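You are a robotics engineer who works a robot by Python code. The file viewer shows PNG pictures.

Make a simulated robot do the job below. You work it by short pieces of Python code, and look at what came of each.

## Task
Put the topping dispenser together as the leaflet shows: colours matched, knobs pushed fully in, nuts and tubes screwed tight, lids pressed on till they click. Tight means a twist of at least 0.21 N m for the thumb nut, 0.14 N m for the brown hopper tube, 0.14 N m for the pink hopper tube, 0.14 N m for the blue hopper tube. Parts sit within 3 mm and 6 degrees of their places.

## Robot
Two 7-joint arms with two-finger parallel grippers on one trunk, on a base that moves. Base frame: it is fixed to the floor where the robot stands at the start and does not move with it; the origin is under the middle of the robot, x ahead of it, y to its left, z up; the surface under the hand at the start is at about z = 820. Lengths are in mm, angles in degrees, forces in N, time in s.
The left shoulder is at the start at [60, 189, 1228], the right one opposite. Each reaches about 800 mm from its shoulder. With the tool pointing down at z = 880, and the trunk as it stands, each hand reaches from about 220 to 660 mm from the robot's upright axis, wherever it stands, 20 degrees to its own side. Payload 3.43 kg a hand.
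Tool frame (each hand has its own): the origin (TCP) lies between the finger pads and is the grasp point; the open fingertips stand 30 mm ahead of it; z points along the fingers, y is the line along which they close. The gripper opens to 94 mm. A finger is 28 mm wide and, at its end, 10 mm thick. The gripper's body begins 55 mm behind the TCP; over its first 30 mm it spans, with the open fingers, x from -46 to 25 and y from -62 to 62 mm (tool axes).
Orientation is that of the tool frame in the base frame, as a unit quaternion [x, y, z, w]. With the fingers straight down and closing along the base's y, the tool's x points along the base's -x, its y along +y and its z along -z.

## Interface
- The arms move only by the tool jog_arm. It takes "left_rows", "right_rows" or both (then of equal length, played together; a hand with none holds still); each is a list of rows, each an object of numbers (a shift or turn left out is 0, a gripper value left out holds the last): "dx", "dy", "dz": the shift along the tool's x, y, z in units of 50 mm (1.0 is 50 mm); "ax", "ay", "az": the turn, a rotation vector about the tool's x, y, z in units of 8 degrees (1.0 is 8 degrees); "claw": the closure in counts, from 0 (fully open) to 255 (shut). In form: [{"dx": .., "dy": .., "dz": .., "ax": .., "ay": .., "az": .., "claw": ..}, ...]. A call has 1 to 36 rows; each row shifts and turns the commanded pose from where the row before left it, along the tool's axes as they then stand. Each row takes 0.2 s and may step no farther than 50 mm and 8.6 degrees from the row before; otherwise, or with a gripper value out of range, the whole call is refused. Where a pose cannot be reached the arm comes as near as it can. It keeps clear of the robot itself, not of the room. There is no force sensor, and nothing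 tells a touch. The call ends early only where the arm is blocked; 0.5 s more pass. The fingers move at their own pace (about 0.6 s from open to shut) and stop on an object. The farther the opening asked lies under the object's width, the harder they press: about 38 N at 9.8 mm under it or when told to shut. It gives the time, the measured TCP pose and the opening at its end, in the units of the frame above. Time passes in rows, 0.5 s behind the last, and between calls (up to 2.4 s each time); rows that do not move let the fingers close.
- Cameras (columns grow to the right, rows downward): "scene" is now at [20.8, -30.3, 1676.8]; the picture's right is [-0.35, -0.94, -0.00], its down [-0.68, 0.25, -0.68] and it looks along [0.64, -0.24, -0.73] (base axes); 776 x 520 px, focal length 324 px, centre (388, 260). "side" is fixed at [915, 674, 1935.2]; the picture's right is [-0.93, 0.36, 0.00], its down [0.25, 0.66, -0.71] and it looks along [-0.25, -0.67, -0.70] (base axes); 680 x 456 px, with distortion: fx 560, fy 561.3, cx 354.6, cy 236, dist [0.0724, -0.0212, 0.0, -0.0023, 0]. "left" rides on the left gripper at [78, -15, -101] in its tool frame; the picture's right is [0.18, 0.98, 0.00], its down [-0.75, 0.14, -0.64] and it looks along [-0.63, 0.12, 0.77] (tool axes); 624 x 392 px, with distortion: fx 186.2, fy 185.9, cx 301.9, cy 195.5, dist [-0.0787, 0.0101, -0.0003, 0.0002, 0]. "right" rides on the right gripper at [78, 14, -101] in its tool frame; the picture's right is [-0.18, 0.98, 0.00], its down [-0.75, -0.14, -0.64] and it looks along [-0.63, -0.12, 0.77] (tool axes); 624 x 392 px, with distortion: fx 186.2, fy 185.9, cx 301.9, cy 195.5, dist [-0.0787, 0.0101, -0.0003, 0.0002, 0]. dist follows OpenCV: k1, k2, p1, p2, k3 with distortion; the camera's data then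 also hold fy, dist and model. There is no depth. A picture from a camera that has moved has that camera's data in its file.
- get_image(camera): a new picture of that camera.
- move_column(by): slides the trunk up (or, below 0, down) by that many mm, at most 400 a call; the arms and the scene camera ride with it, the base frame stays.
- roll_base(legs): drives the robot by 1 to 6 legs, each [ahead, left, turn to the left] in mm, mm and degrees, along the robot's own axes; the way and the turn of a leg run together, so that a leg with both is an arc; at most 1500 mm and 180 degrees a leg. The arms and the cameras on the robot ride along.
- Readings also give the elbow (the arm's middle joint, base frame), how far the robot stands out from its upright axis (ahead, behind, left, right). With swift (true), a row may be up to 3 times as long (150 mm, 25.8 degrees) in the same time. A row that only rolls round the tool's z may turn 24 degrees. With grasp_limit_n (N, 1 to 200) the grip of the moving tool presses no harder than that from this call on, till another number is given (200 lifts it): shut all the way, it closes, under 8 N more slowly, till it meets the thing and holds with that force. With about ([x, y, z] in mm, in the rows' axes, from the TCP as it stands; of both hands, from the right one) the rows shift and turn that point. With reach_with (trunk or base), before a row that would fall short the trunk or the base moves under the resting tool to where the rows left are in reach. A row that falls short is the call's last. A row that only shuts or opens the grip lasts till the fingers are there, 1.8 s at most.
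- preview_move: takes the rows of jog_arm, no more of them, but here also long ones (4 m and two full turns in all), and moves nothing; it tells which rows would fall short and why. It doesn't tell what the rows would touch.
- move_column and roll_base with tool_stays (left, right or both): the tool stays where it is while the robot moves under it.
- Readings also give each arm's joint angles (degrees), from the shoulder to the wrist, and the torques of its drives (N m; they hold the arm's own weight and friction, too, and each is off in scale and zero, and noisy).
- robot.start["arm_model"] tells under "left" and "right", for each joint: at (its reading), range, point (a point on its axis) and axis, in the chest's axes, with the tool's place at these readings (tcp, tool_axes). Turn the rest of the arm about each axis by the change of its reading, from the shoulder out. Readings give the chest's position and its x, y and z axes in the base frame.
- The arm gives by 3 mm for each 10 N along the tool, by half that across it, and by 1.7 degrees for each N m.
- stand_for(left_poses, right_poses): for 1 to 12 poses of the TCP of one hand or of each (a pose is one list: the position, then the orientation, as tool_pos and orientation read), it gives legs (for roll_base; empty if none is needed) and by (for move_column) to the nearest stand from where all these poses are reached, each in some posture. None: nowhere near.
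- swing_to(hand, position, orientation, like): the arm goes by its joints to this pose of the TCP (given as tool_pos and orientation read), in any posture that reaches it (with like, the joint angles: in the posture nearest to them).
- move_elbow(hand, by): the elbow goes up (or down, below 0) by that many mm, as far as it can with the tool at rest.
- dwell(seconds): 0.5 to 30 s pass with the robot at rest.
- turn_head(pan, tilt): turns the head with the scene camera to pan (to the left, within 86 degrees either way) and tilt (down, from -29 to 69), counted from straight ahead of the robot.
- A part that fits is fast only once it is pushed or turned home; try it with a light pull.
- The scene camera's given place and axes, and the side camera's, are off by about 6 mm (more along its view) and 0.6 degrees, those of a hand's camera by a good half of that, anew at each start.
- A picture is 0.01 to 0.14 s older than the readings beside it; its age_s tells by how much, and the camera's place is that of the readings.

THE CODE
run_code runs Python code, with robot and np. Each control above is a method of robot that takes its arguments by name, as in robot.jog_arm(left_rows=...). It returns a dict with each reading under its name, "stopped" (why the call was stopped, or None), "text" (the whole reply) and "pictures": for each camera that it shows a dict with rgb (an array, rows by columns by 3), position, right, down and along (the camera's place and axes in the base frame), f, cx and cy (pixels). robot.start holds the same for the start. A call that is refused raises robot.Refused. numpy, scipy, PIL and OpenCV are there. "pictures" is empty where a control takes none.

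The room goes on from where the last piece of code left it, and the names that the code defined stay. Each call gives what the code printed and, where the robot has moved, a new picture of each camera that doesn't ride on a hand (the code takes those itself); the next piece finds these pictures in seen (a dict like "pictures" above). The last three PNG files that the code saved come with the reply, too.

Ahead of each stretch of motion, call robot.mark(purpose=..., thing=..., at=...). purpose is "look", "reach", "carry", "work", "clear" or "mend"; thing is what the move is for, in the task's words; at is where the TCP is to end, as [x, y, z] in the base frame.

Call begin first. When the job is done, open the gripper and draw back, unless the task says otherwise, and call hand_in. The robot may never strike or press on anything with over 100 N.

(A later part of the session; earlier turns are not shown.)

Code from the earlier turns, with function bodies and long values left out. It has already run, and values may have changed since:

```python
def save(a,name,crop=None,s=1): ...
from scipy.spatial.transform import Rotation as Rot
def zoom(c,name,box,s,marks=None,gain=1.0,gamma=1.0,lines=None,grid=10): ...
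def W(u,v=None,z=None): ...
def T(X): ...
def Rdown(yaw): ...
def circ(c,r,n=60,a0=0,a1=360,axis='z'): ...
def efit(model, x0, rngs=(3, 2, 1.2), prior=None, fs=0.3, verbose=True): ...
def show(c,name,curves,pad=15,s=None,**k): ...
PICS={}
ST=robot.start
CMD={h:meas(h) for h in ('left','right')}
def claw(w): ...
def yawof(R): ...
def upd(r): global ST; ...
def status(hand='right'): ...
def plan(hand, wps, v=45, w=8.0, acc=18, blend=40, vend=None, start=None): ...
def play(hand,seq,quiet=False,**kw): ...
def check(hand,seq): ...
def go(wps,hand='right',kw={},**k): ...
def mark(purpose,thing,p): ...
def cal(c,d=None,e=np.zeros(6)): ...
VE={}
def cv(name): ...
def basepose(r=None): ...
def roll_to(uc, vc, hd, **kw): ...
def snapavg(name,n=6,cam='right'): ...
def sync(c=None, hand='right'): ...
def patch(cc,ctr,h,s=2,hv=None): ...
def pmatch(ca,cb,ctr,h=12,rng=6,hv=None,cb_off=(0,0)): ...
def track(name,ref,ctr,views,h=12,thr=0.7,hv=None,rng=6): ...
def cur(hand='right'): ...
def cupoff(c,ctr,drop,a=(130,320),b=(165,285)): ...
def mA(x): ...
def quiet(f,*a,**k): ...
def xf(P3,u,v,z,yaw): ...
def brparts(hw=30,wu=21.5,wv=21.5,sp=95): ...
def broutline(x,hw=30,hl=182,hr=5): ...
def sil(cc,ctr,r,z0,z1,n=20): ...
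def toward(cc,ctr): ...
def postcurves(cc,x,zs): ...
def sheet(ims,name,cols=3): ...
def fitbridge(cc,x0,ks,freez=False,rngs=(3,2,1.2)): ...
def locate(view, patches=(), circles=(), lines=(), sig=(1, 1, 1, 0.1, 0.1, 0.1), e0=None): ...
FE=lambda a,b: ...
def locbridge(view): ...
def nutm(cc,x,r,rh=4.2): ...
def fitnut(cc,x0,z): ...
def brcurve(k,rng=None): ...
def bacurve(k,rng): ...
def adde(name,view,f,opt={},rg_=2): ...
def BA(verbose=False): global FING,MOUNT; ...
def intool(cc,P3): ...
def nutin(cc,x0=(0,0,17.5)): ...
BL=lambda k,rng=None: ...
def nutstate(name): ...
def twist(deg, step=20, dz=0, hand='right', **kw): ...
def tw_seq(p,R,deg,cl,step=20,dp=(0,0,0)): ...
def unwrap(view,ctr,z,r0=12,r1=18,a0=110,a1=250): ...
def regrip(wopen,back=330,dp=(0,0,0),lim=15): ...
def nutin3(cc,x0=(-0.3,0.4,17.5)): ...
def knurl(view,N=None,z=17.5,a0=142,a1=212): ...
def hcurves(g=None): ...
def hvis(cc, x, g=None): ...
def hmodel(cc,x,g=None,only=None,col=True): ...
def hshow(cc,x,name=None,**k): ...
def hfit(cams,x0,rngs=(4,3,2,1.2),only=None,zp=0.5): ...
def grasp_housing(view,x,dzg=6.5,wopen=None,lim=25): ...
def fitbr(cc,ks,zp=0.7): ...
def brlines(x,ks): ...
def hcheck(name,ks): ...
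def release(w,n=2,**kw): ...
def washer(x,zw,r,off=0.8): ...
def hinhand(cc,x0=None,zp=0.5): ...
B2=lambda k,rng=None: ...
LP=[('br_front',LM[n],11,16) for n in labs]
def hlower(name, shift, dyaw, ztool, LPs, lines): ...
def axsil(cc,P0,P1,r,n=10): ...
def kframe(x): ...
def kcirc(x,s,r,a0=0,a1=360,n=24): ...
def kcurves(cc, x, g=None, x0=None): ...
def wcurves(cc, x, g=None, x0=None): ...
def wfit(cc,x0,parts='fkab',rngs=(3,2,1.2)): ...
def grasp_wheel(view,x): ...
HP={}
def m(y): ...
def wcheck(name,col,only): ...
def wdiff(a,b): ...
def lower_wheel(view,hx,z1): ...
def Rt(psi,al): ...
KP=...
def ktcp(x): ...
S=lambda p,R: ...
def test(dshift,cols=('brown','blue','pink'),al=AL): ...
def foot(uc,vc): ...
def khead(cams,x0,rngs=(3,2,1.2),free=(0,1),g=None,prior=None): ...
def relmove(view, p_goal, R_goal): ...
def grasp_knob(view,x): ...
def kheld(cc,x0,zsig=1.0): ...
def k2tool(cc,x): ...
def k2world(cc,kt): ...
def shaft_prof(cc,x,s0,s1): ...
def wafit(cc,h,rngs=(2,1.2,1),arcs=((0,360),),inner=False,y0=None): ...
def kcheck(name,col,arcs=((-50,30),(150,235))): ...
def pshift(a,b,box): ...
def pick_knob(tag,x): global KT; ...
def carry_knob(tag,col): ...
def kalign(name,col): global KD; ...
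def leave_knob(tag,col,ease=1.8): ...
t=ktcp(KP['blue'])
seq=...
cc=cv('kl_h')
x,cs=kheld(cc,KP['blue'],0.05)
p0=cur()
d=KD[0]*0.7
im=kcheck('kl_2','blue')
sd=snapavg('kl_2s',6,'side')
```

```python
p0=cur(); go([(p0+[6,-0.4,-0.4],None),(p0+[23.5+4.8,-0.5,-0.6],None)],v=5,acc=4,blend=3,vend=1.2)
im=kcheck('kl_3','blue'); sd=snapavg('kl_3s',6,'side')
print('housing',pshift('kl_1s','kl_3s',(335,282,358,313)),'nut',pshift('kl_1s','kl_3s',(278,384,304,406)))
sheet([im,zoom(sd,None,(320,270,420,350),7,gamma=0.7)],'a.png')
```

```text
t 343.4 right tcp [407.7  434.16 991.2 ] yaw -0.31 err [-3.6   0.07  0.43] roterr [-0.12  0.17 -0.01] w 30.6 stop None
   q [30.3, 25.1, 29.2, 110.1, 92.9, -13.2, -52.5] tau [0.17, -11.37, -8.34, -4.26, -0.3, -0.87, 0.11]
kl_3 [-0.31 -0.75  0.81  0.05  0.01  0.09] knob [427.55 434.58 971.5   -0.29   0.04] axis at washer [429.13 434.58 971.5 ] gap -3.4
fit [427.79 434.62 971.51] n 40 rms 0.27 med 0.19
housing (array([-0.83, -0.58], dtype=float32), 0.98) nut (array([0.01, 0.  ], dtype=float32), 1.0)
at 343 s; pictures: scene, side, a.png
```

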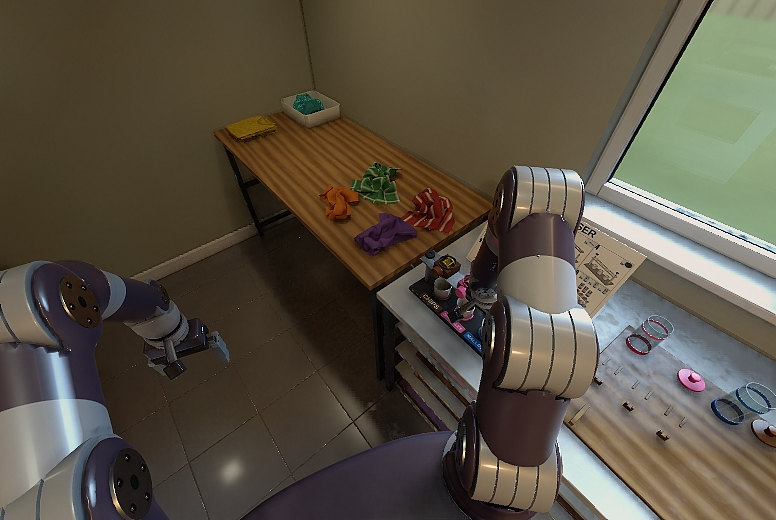

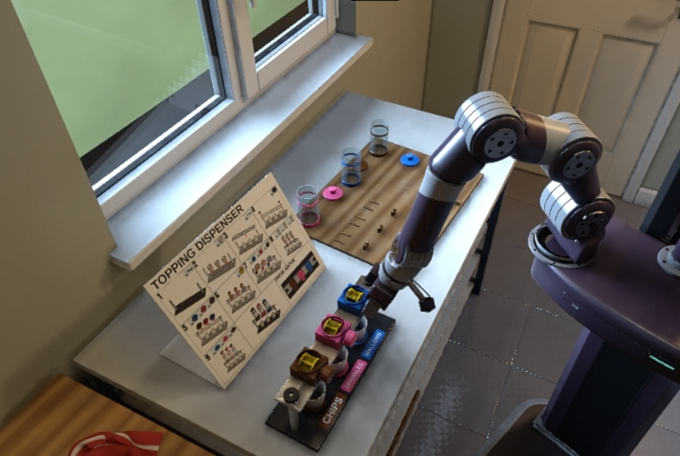

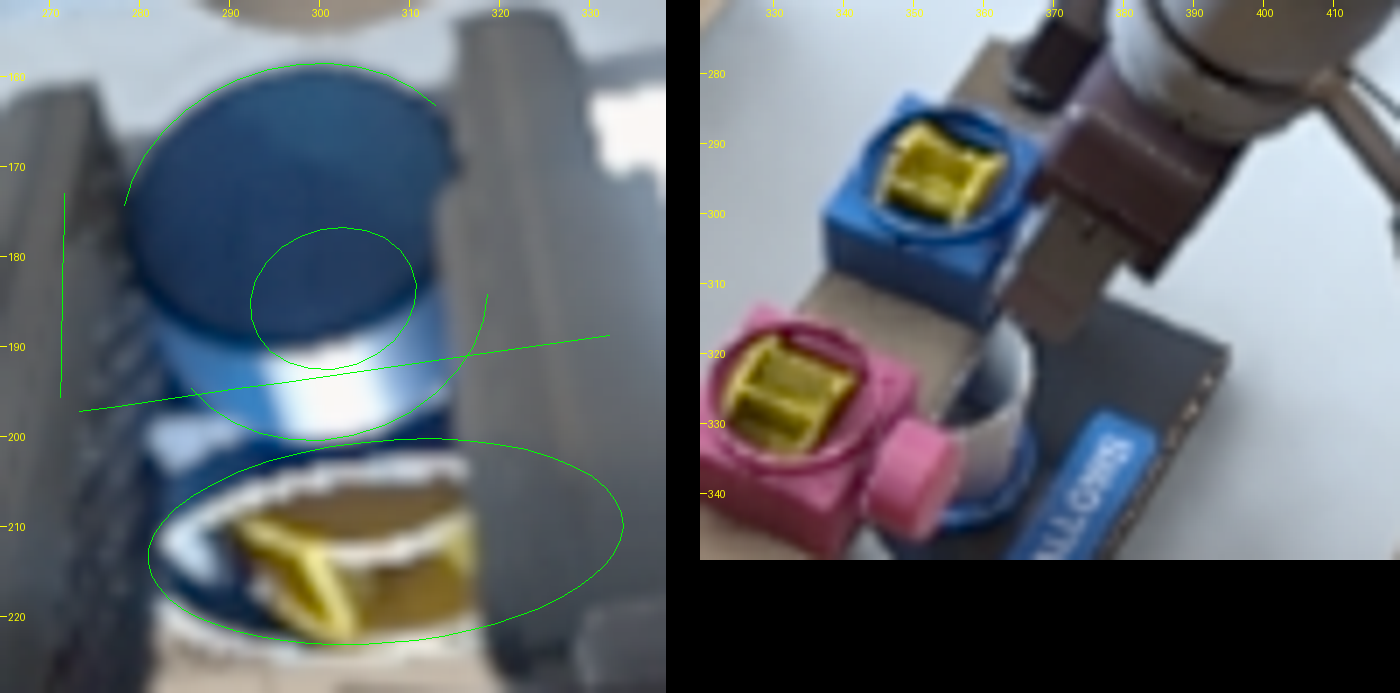

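```python
im=leave_knob('kl','blue')
print('housing',pshift('kl_1s','kl_dones',(335,282,358,313)))
sheet([im,zoom(PICS['kl_dones'],None,(280,270,400,410),6,gamma=0.7)],'a.png')
# tubes in the earlier close views
TP={'pink':np.array([763,146.]),'blue':np.array([748,-75.]),'brown':np.array([742,-252.])}
ims=[]
for v,col in [('w3_h','pink'),('w1_h','pink'),('w1_h','blue'),('kp_h','brown'),('kb_h','brown')]:
    cc=cv(v); u,v_=TP[col]; ims.append(show(cc,None,[circ((u,v_,z),29.5) for z in (831.6,941.6)],pad=12,s=3.5,gamma=0.7))
sheet(ims,'b.png')
```

```text
t 345.8 right tcp [ 375.58  429.31 1031.9 ] yaw -0.31 err [-1.92  1.21 -0.87] roterr [-0.17  0.27 -0.02] w 47.8 stop None
   q [26.8, 19.7, 21.1, 122.3, 101.0, -14.4, -57.4] tau [-0.04, -9.24, -7.3, -2.97, -0.06, -0.23, 0.04]
[-0.63 -0.74  0.46  0.01  0.02  0.1 ]
fit [425.62 434.74] n 39 rms 0.43 med 0.26
housing (array([-0.54, -0.25], dtype=float32), 0.984)
at 346 s; pictures: scene, side, a.png
```

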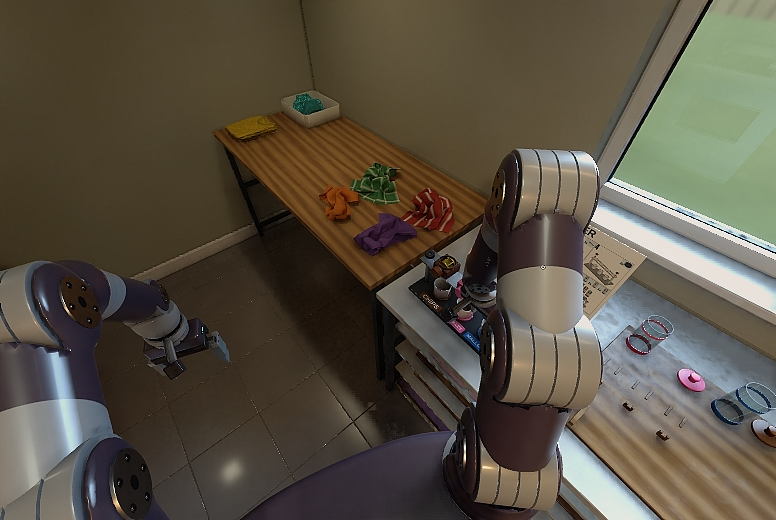

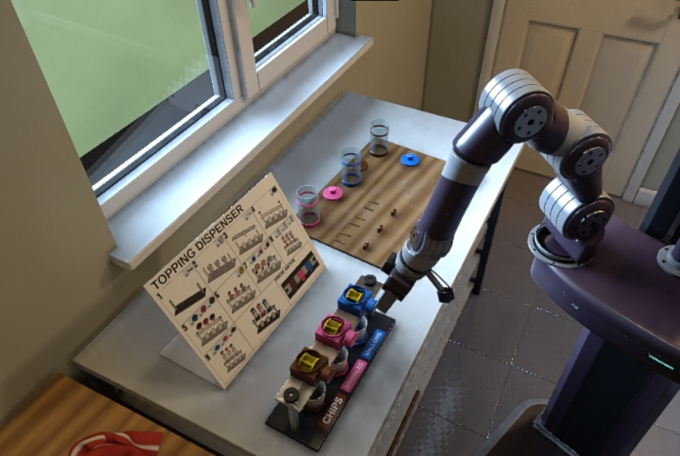

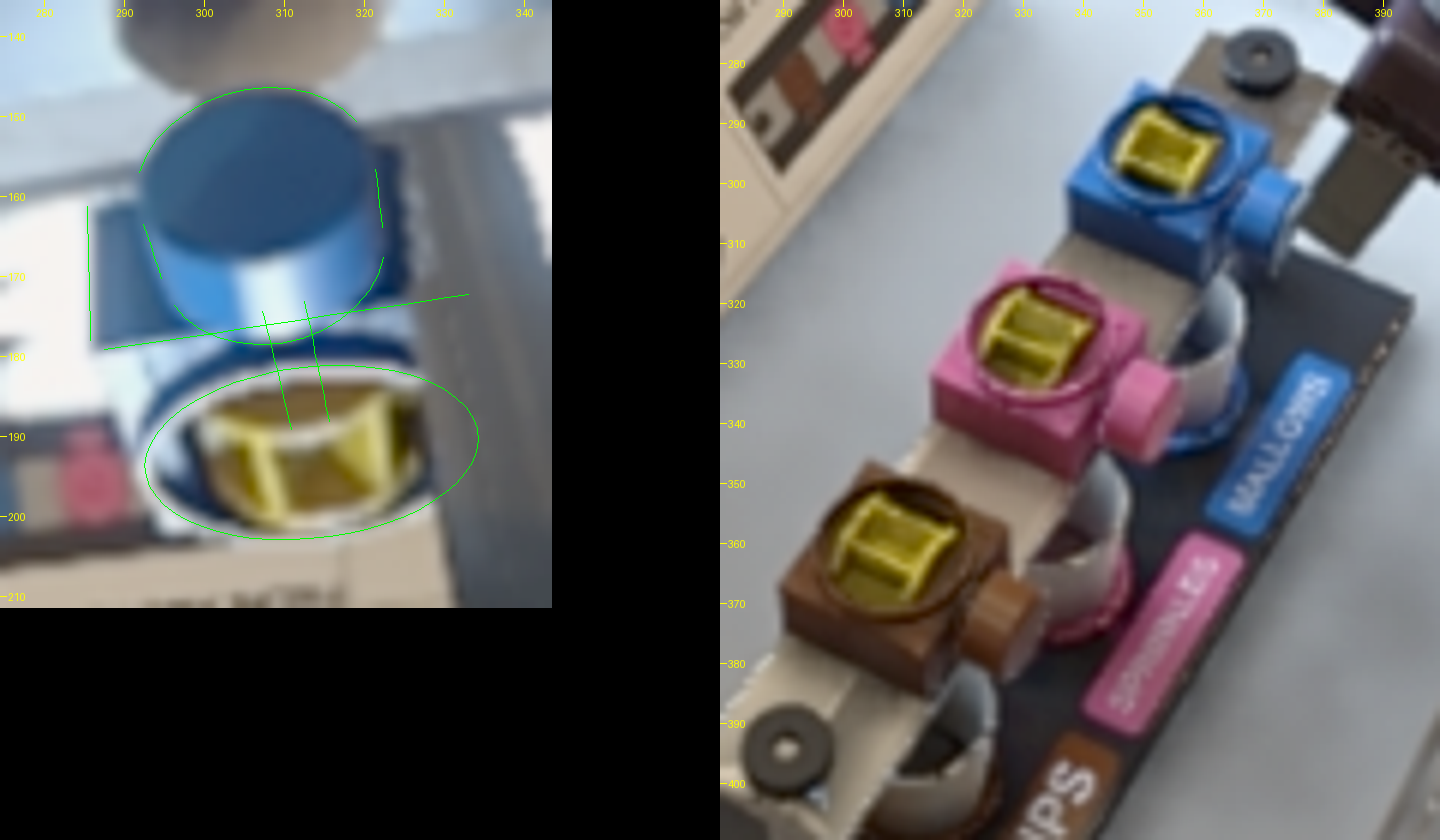

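```python
import traceback
try:
    ims=[]
    for v,col in [('w3_h','pink'),('w1_h','pink'),('w1_h','blue'),('kp_h','brown'),('kb_h','brown'),('kl_h','brown')]:
        cc=cv(v); u,v_=TP[col]
        try: ims.append(show(cc,None,[circ((u,v_,z),29.5) for z in (831.6,941.6)],pad=12,s=3.5,gamma=0.7))
        except Exception as e: print(v,col,e)
    print([i.size for i in ims])
    sheet(ims,'b.png')
except Exception: print(traceback.format_exc())
print([k for k in PICS])
```

```text
[(518, 483), (283, 381), (752, 507), (213, 283), (238, 269), (224, 273)]
['r0', 'cupA_h', 'cupA_h2', 'cupA_g', 'cupA_c1', 'ringBl_h', 'ringBl_l', 'cupA_set', 'cupA_done', 'cupB_h', 'cupB_g', 'ringPk_l', 'cupB_set', 'cupB_done', 'cupC_h', 'cupC_g', 'ringBr_l', 'cupC_set', 'cupC_done', 'postR_h', 'bridge_h', 'bridge_pre', 'bridge_g', 'bridge_c', 'bridge_c2', 'sd', 'bridge_c3', 'bridge_set', 'bridge_done', 'nut2_h', 'nut2_pre', 'nut2_g', 'nutR_h', 'nutR_l', 'nutR_1', 'nutR_2', 'nutR_3', 'nutR_4', 'nutR_5', 'nutR_6', 'nutR_70', 'nutR_71', 'nutR_72', 'nutR_73', 'nutR_80', 'nutR_81', 'nutR_82', 'nutR_83', 'nutR_90', 'nutR_91', 'nutR_92', 'nutR_93', 'nutR_94', 'nutR_a0', 'nutR_a1', 'nutR_a2', 'nutR_b', 'nutR_c', 'nut1_h', 'nut1_pre', 'nut1_g', 'nut1_c', 'nutL_h', 'nutL_l', 'nutL_1', 'nutL_2', 'nutL_30', 'nutL_31', 'nutL_32', 'nutL_4', 'br_front', 'hp_h', 'hp_g', 'hp_l', 'hp_1', 'hp_2', 'hp_3', 'hp_4', 'hp_done', 'hr_h', 'hr_g', 'hr_l', 'hr_1', 'hr_2', 'hr_done', 'hb_h', 'hb_g', 'hb_l', 'hb_1', 'hb_2', 'hb_done', 'w3_h', 'w3_g', 'w3_l', 'w3_1', 'w3_2', 'w3_rel', 'w3_done', 'w2_h', 'w2_g', 'w2_l', 'w2_1', 'w2_2', 'w2_rel', 'w1_h', 'w1_g', 'w1_l', 'w1_1', 'w1_2', 'w1_rel', 'w1_done', 'kb_0', 'kb_h', 'kb_g', 'kb_1', 'kb_2', 'kb_3', 'kb_3s', 'kb_4', 'kb_4s', 'kb_5', 'kb_5s', 'kb_6', 'kb_6s', 'kb_7', 'kb_7s',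 'kb_8', 'kb_8s', 'kb_9', 'kb_9s', 'kb_done', 'kb_dones', 'kp_h', 'kp_g', 'kp_1', 'kp_1s', 'kp_2', 'kp_2s', 'kp_3', 'kp_3s', 'kp_done', 'kp_dones', 'kl_h', 'kl_g', 'kl_1', 'kl_1s', 'kl_2', 'kl_2s', 'kl_3', 'kl_3s', 'kl_done', 'kl_dones']
at 346 s; pictures: none, as the robot has not moved
```

```python
sheet([ims[0],ims[2]],'a.png'); sheet([i.resize((int(i.width*1.8),int(i.height*1.8))) for i in ims[3:]],'c.png')
cc=cv('kb_h'); zoom(np.rot90(PICS['kb_h']['rgb'],2).copy(),'b.png',(624-520,392-300,624-410,392-210),10,gamma=0.8,grid=0)
```

```text
at 346 s; pictures: a.png, c.png, b.png
```

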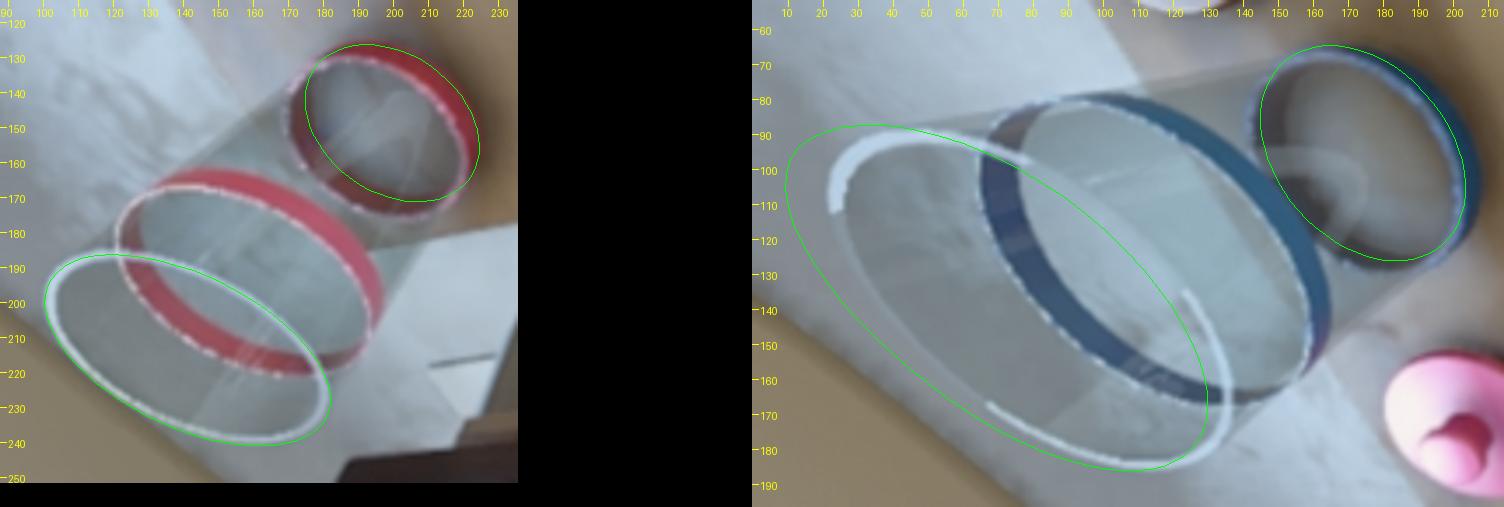

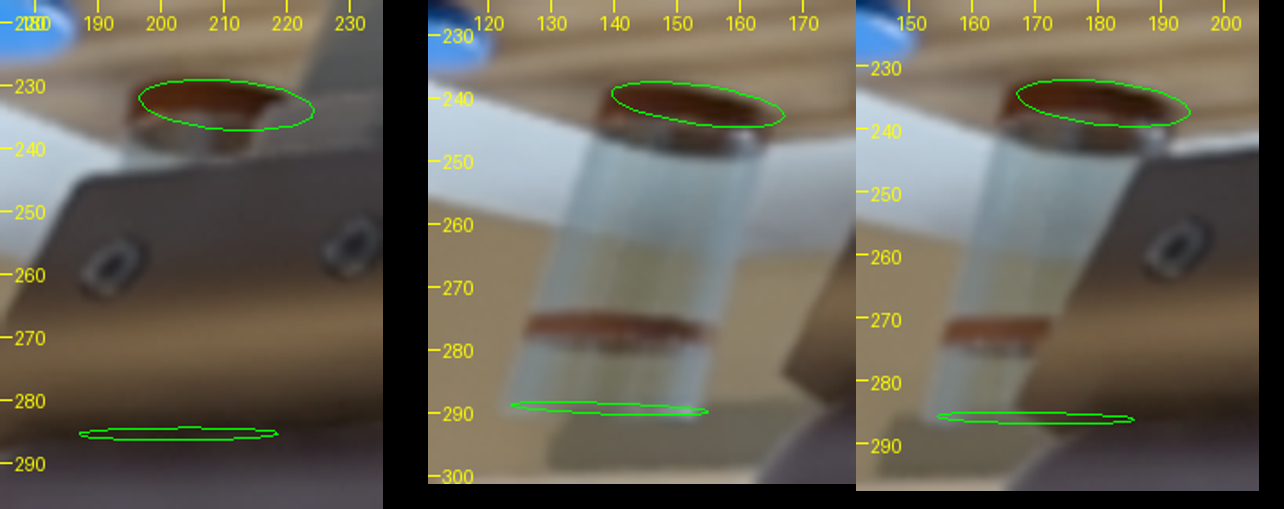

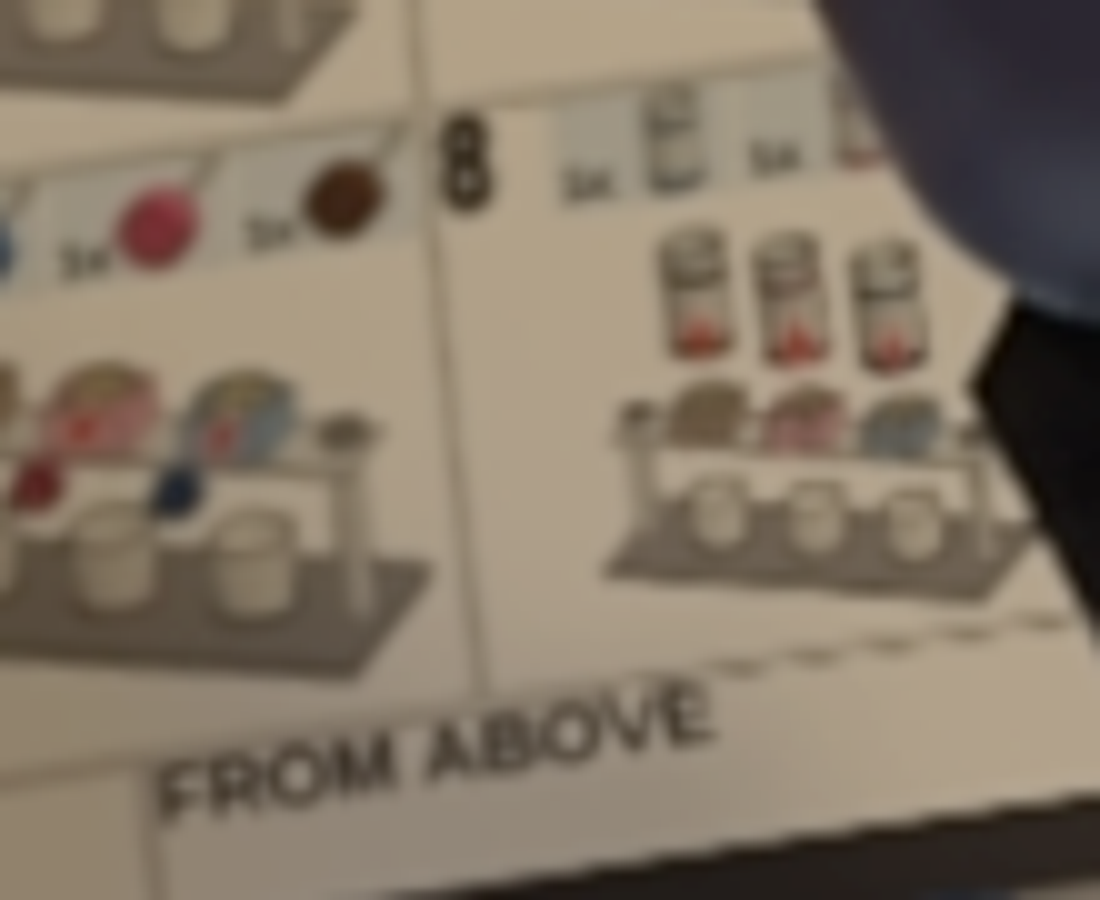

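```python
TP['brown']=np.array([738,-253.]); TP['blue']=np.array([745,-73.])
mark('reach','brown hopper tube',(738,-253,925))
eb=CMD['right'][0]-cal(PICS['kl_done'])['tool'][0]; Re=CMD['right'][1]
r=robot.move_column(by=110); upd(r)
for h_ in CMD: CMD[h_]=(CMD[h_][0]+[0,0,110],CMD[h_][1])
status()
roll_to(58,-41,80)
c=snapavg('t_0',4); p,R=cal(c)['tool']; print(T(p),yawof(R),cur(),yawof(CMD['right'][1]),T(eb), ST['chest position'], ST['stands out'])
```

```text
t 347.6 right tcp [ 374.32  429.07 1141.7 ] yaw -0.31 err [-3.18  0.98 -1.07] roterr [-0.17  0.27 -0.02] w 47.8 stop None
   q [26.7, 19.6, 20.9, 122.5, 101.8, -14.5, -58.2] tau [0.13, -9.85, -7.26, -2.76, -0.1, -0.29, 0.04]
leg [-213.82 -219.9     7.8 ] base [ 58.9  -43.35   0.  ] 79.9 None
t 349.9 right tcp [ 501.11  233.78 1142.1 ] yaw 7.64 err [-6.93  5.6  -0.67] roterr [-0.27  0.16  0.2 ] w 47.8 stop None
   q [26.8, 19.6, 20.8, 122.5, 101.9, -14.4, -58.3] tau [0.26, -9.85, -6.84, -2.66, -0.17, -0.24, 0.1]
[ 500.98  233.86 1142.29] 7.660703779508056 [ 508.04  228.18 1142.77] 7.350000000000014 [ 1.07 -0.9   0.17] [9.4, -70.5, 1335.5] [510.0, 260.0, 312.0, 419.0]
at 350 s; pictures: scene, side
```

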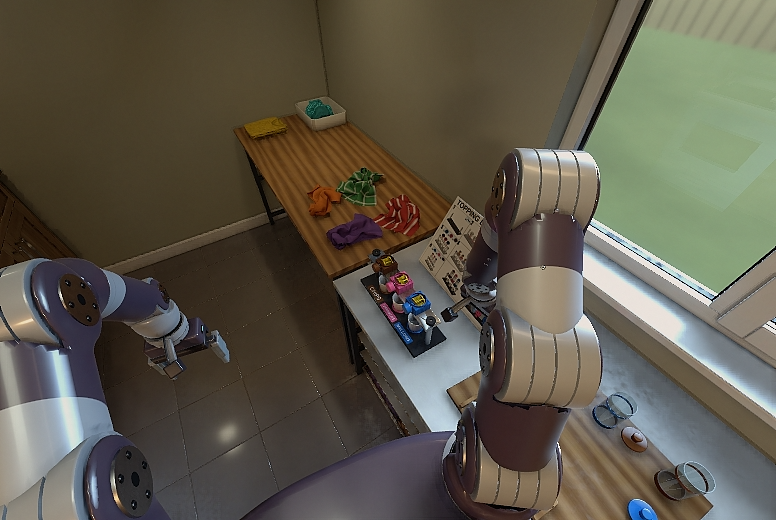

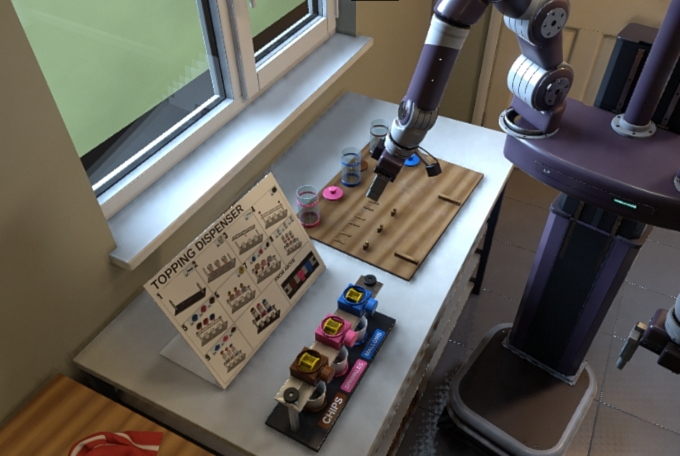

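```python
CMD['right']=(p+W(np.array([1.2,-0.7,0.3])),Rt(7.65,20))
u,v_=TP['brown']
def tiltR(psi,al,dirn):
    # tool turned to psi about its own axis, leaning by al toward table direction dirn
    ax=W(np.array([np.sin(np.radians(dirn)),-np.cos(np.radians(dirn)),0]))
    return Rot.from_rotvec(ax*np.radians(al)).as_matrix()@Rdown(psi)
print(np.abs(tiltR(7,20,7)-Rt(7,20)).max())
seq=plan('right',[((600,10,1090),tiltR(40,17,0),60),((u-15,v_+25,1025),Rdown(100),82),((u,v_,988),Rdown(100),82)],vend=10)
print(len(seq),check('right',seq))
print(check('right',seq+[(W(np.array([u,v_,920.])),Rdown(100),claw(82))]))
```

```text
1.1102230246251565e-16
18 every row is in reach
every row is in reach
at 350 s; pictures: scene, side
```

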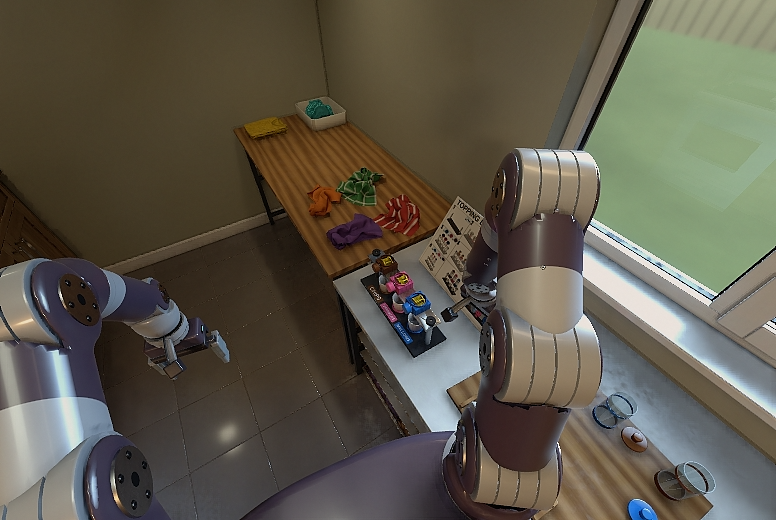

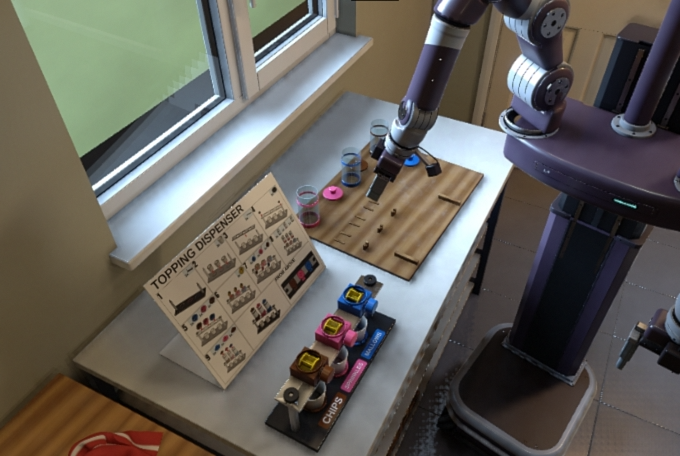

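```python
play('right',seq)
snapavg('tb_h',8); cc=cv('tb_h'); print(T(cc['tool'][0]))
show(cc,'a.png',[circ((u,v_,z),29.5) for z in (831.6,941.6)],pad=15,gamma=0.7); save(cc,'b.png',s=2)
```

```text
t 354.0 right tcp [ 736.51 -255.37  987.7 ] yaw 99.92 err [-1.49 -2.37 -0.3 ] roterr [-0.08  0.14 -0.08] w 81.8 stop None
   q [106.7, 74.5, 14.3, 43.2, -0.1, 47.9, -126.5] tau [-0.45, -17.45, -9.77, -4.59, -0.07, -0.18, 0.09]
[ 736.43 -255.67  987.67]
at 354 s; pictures: scene, side, a.png, b.png
```

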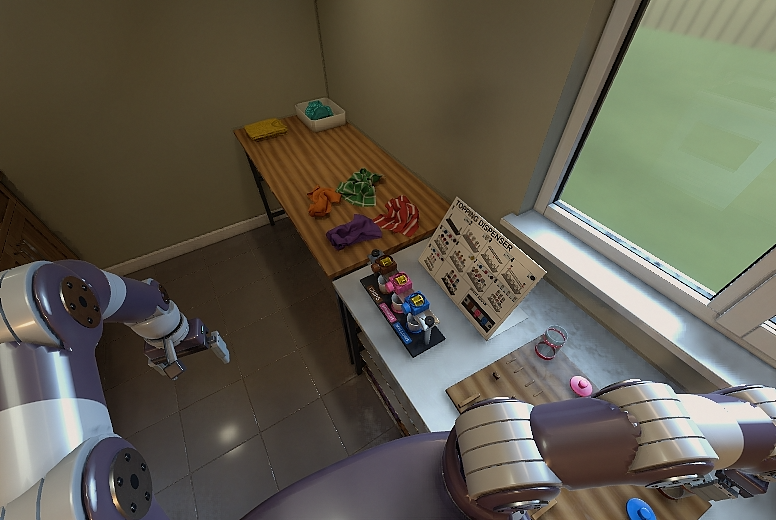

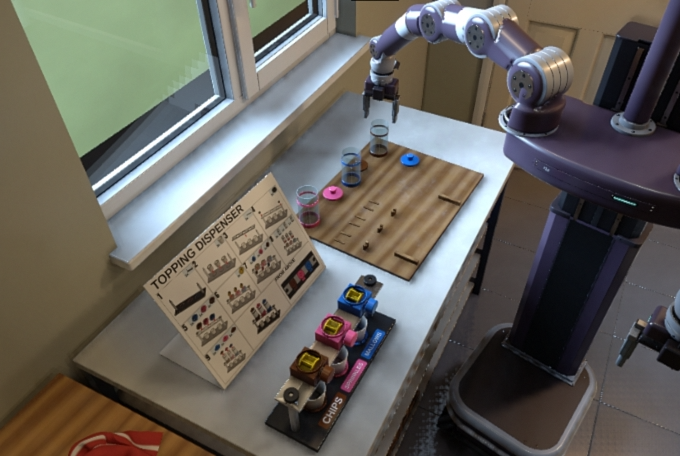

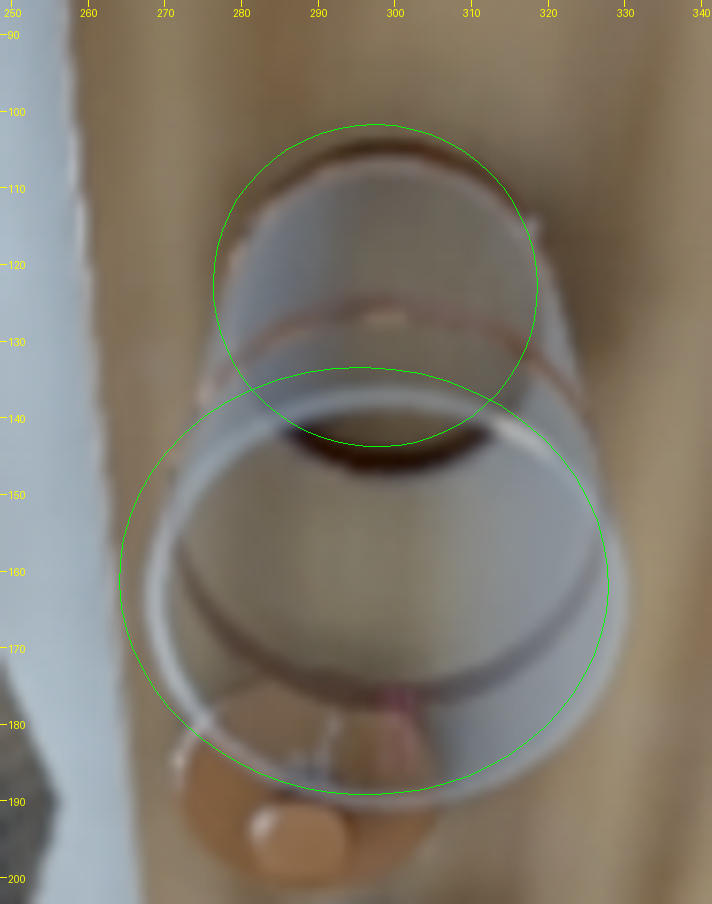

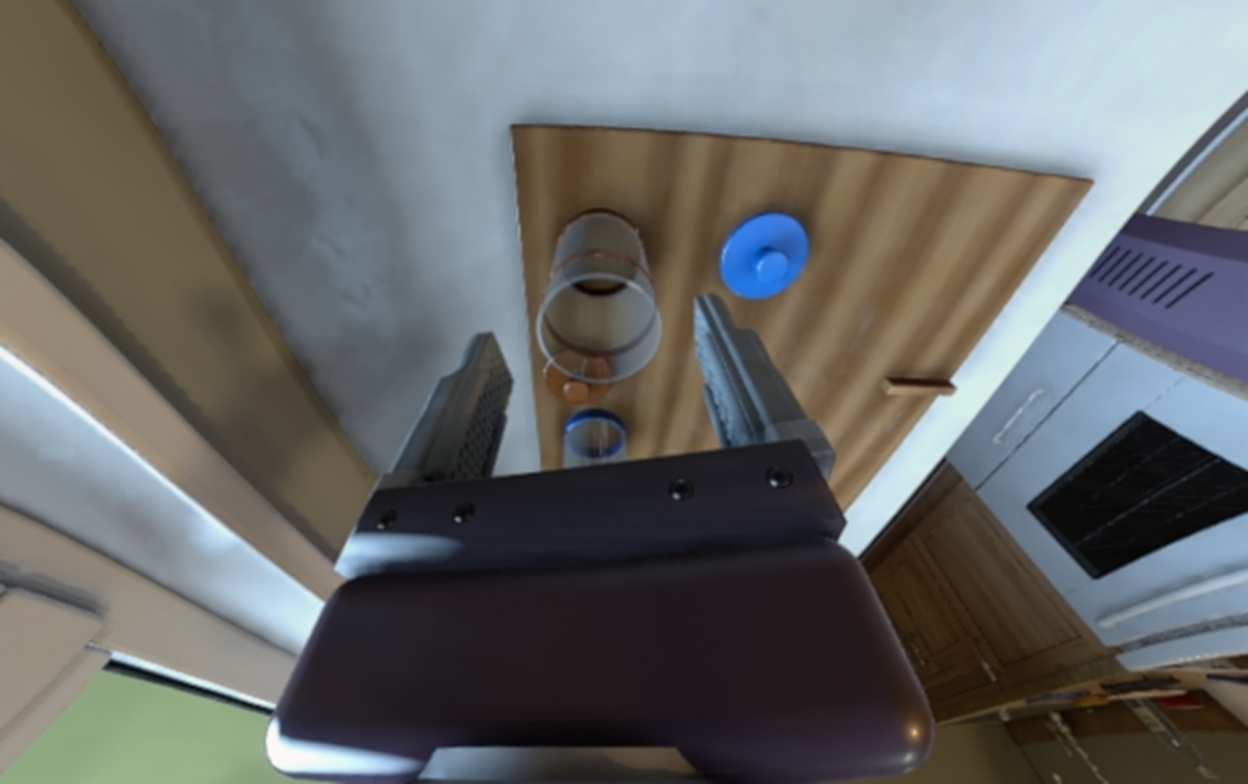

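```python
ZB=831.6
def tcurves(cc,x,g,x0):
    an=toward(cc,x0); u,v=x[:2]; zb=x[2]
    return {'rim':(circ((u,v,zb+g[0]),g[1],60),dict(mode='ridge',pol=1)),
            'foot':(circ((u,v,zb),g[2],18,an-60,an+60),{}),
            'foot2':(circ((u,v,zb+g[3]),g[2],14,an-45,an+45),{}),
            'in':(circ((u,v,zb+g[3]),g[4],12,an+145,an+215),{})}
views=[('tb_h',[735.3,-251.3]),('w3_h',[763,146]),('w1_h',[745,-73.5])]
g0=[110,28,29.3,10,27]
def m(y):
    L_=[]
    for i,(v,p_) in enumerate(views):
        cc=cv(v); L_+=[(cc,P,o) for k,(P,o) in tcurves(cc,np.r_[y[2*i:2*i+2],ZB],y[6:],p_).items() if k in ('rim','foot','foot2') or i==0]
    return L_
y,E=efit(m,np.r_[np.concatenate([p_ for v,p_ in views]),g0],rngs=(3,2,1.2,1),prior=[9]*6+[2,2,2,2,2]); TG=y[6:]
ims=[show(cv(v),None,[P for P,o in tcurves(cv(v),np.r_[y[2*i:2*i+2],ZB],TG,p_).values()],pad=6,s=[7,4,3][i],gamma=0.7) for i,(v,p_) in enumerate(views)]
sheet(ims,'a.png')
```

```text
fit [ 735.29 -247.45  769.82  148.53  749.67  -73.03  104.89   29.62   29.95    0.43   29.96] n 288 rms 0.32 med 0.20
at 354 s; pictures: a.png
```

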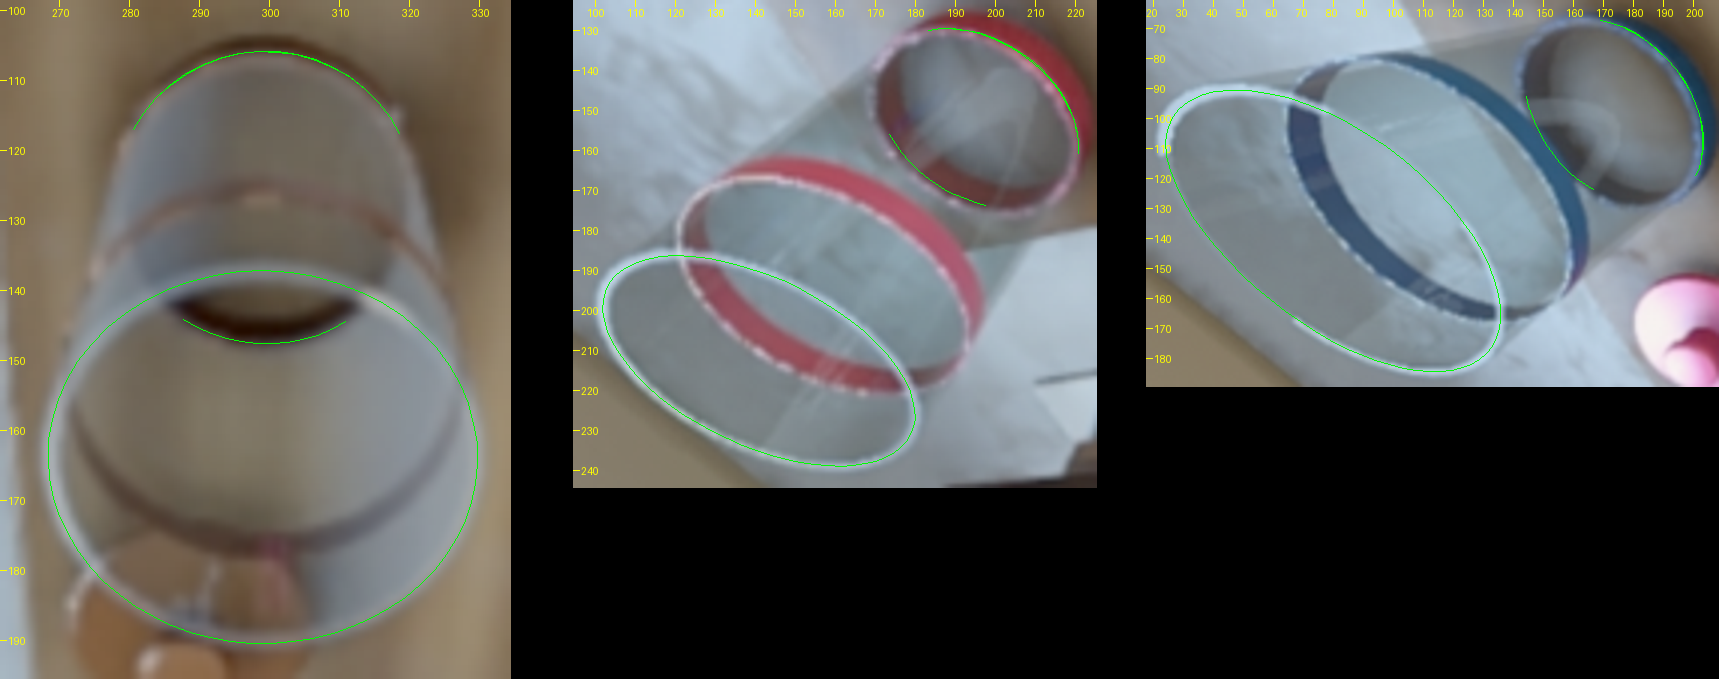

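```python
y0=np.r_[735.3,-250.6,763.5,146,745,-73.3,110.8,28.4,29.3,10,28.6]
views=[('tb_h',y0[0:2]),('w3_h',y0[2:4]),('w1_h',y0[4:6])]
def m(y):
    L_=[]
    for i,(v,p_) in enumerate(views):
        cc=cv(v); L_+=[(cc,P,o) for k,(P,o) in tcurves(cc,np.r_[y[2*i:2*i+2],ZB],y[6:],p_).items() if k in ('rim','foot','foot2') or i==0]
    return L_
y,E=efit(m,y0,rngs=(1.5,1.2,1,1),prior=[9]*6+[2,2,2,2,2]); TG=y[6:]
ims=[show(cv(v),None,[P for P,o in tcurves(cv(v),np.r_[y[2*i:2*i+2],ZB],TG,p_).values()],pad=6,s=[7,4,3][i],gamma=0.7) for i,(v,p_) in enumerate(views)]
sheet(ims,'a.png')
```

```text
fit [ 735.15 -250.73  762.34  145.02  742.96  -73.87  109.93   28.31   29.44   12.47   27.59] n 273 rms 0.22 med 0.09
at 354 s; pictures: a.png
```

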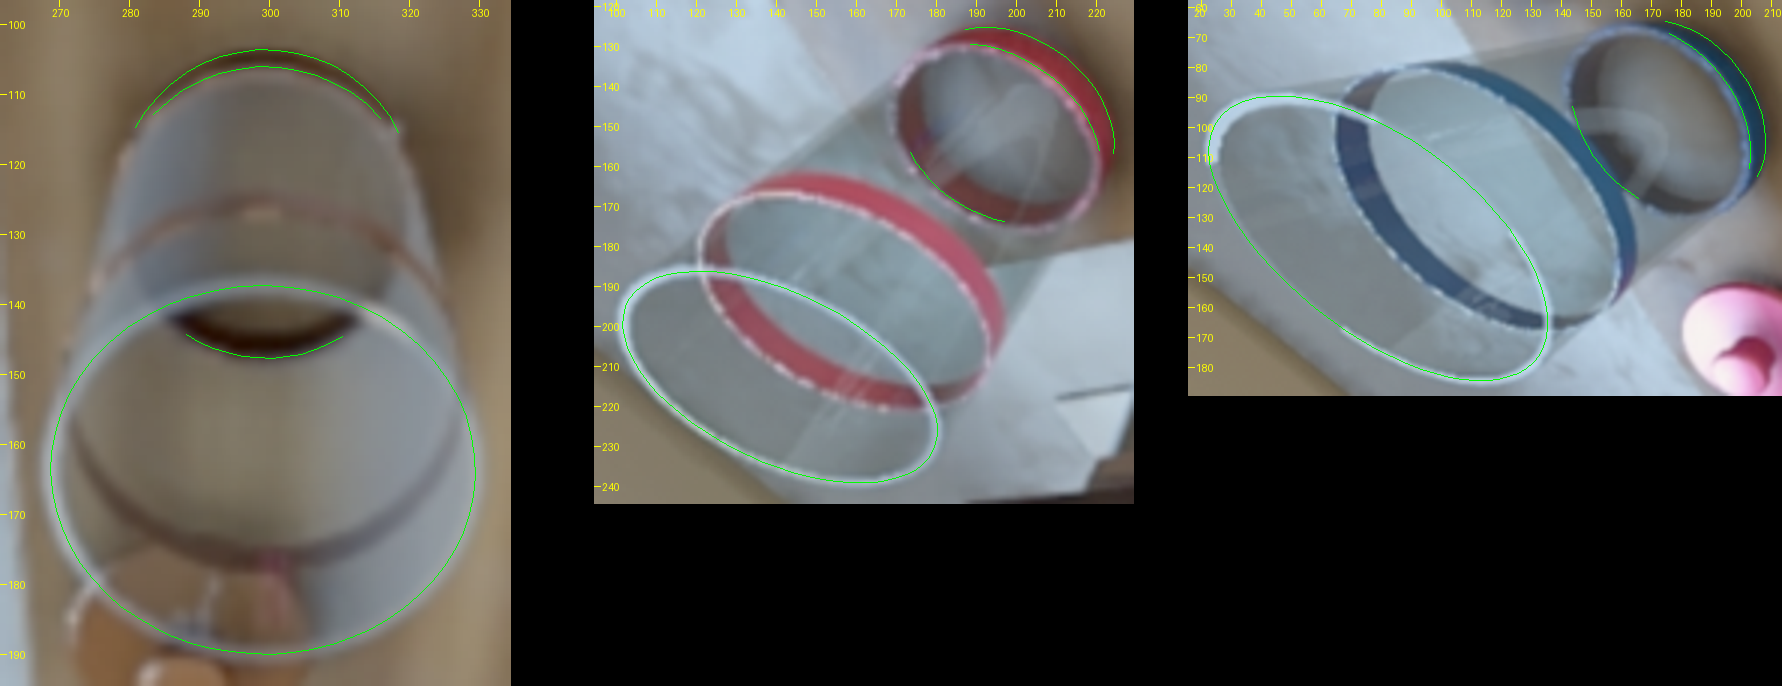

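```python
def tfit(cc,x0,zb=ZB,parts=('rim','foot','foot2','in'),rngs=(1.5,1.2,1),freez=False):
    x0=np.r_[x0[:2],zb]
    def m(y): return [(cc,P,o) for k,(P,o) in tcurves(cc,y,TG,x0).items() if k in parts]
    y,E=efit(m,x0,rngs=rngs,prior=[9,9,3 if freez else 0.02]); return y,[P for c_,P,o in m(y)]
def grasp_tube(view,x,psi):
    p,R=relmove(view,[x[0],x[1],931.5],Rdown(psi)); p0=cur()
    seq=plan('right',[(np.r_[p[:2],p0[2]-14],R,78),(p,R,74)],blend=8,vend=8,v=25)
    print(check('right',seq))
    play('right',seq+[(seq[-1][0],seq[-1][1],255)],grasp_limit_n=10)
xt,cs=tfit(cv('tb_h'),y[:2]); tfit(cv('tb_h'),y[:2],freez=True)
grasp_tube('tb_h',xt,100)
snapavg('tb_g',8); cc=cv('tb_g'); print(T(cc['tool'][0]))
show(cc,'a.png',[P for P,o in tcurves(cc,xt,TG,xt).values()],pad=10,gamma=0.7)
```

```text
fit [ 735.14 -250.73  831.6 ] n 100 rms 0.27 med 0.08
fit [ 735.14 -250.76  831.66] n 100 rms 0.26 med 0.09
every row is in reach
t 357.1 right tcp [ 735.12 -250.72  932.7 ] yaw 99.92 err [-1.6  -2.66  0.87] roterr [-0.19  0.2  -0.18] w 58.8 stop None
   q [106.2, 85.4, 11.5, 36.1, -0.1, 47.1, -126.1] tau [-0.49, -16.84, -10.05, -5.21, -0.1, -0.02, 0.09]
[ 735.65 -250.74  933.09]
at 357 s; pictures: scene, side, a.png
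```

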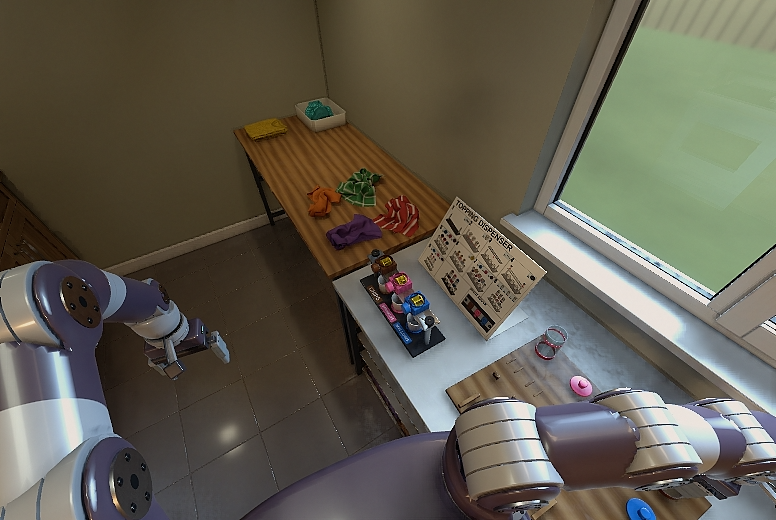

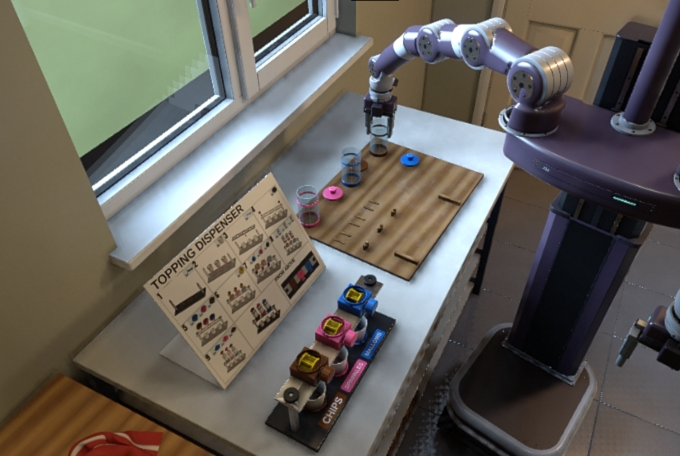

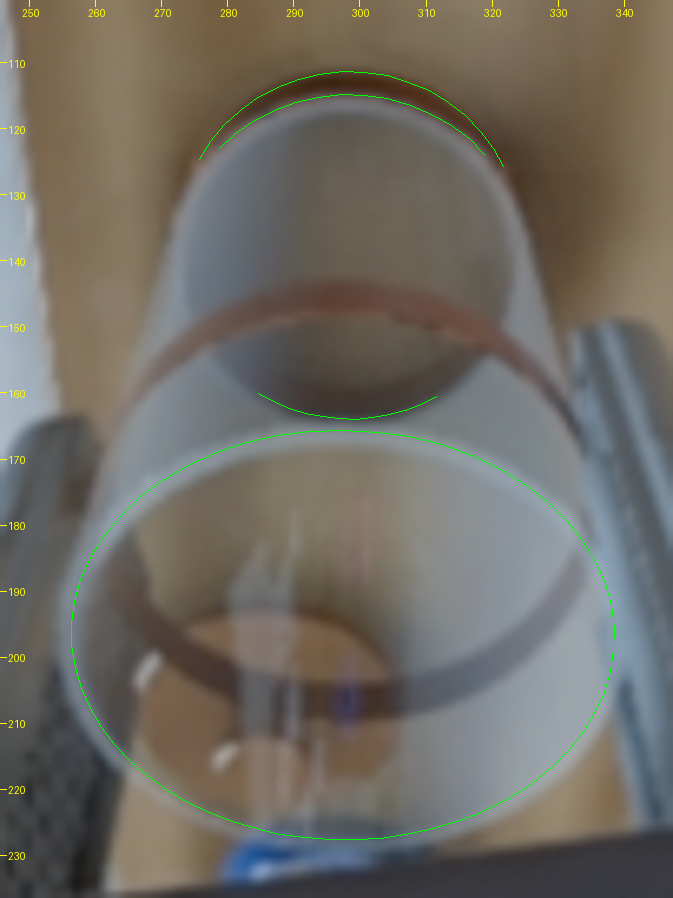

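```python
def theld(cc,x0,z0,rngs=(1.5,1.2,1),parts=('rim','foot','foot2','in')):
    # returns foot centre and rim centre (table frame), with the foot's height given
    x0=np.r_[x0[:2],z0]
    def m(y):
        a=tcurves(cc,np.r_[y[:2],y[4]],TG,x0); b=tcurves(cc,np.r_[y[2:4],y[4]],TG,x0)
        return [(cc,)+(b if k=='rim' else a)[k] for k in parts]
    y,E=efit(m,np.r_[x0[:2],x0[:2],z0],rngs=rngs,prior=[9,9,9,9,0.3]); return np.r_[y[:2],y[4]],np.r_[y[2:4],y[4]+TG[0]],[P for c_,P,o in m(y)]
f_,r_,cs=theld(cc,xt,ZB); p,R=cc['tool']; TT=((W(f_)-p)@R,(W(r_)-p)@R); print(TT)
h=HP['brown']+[1.0,0,0,0]
mark('carry','brown hopper tube',(h[0],h[1],1085))
p0=cur()
seq=plan('right',[(p0+[-3,2,110],None),((640,60,1110),140),((540,330,1122),195),((h[0]+2,h[1]-157,1122),226)],vend=12,blend=60)
print(len(seq),check('right',seq))
```

```text
fit [ 735.18 -251.02  735.08 -251.02  833.01] n 101 rms 0.39 med 0.19
(array([  0.07,   0.32, 100.08]), array([ 0.19,  0.62, -9.85]))
24 every row is in reach
at 357 s; pictures: scene, side
```

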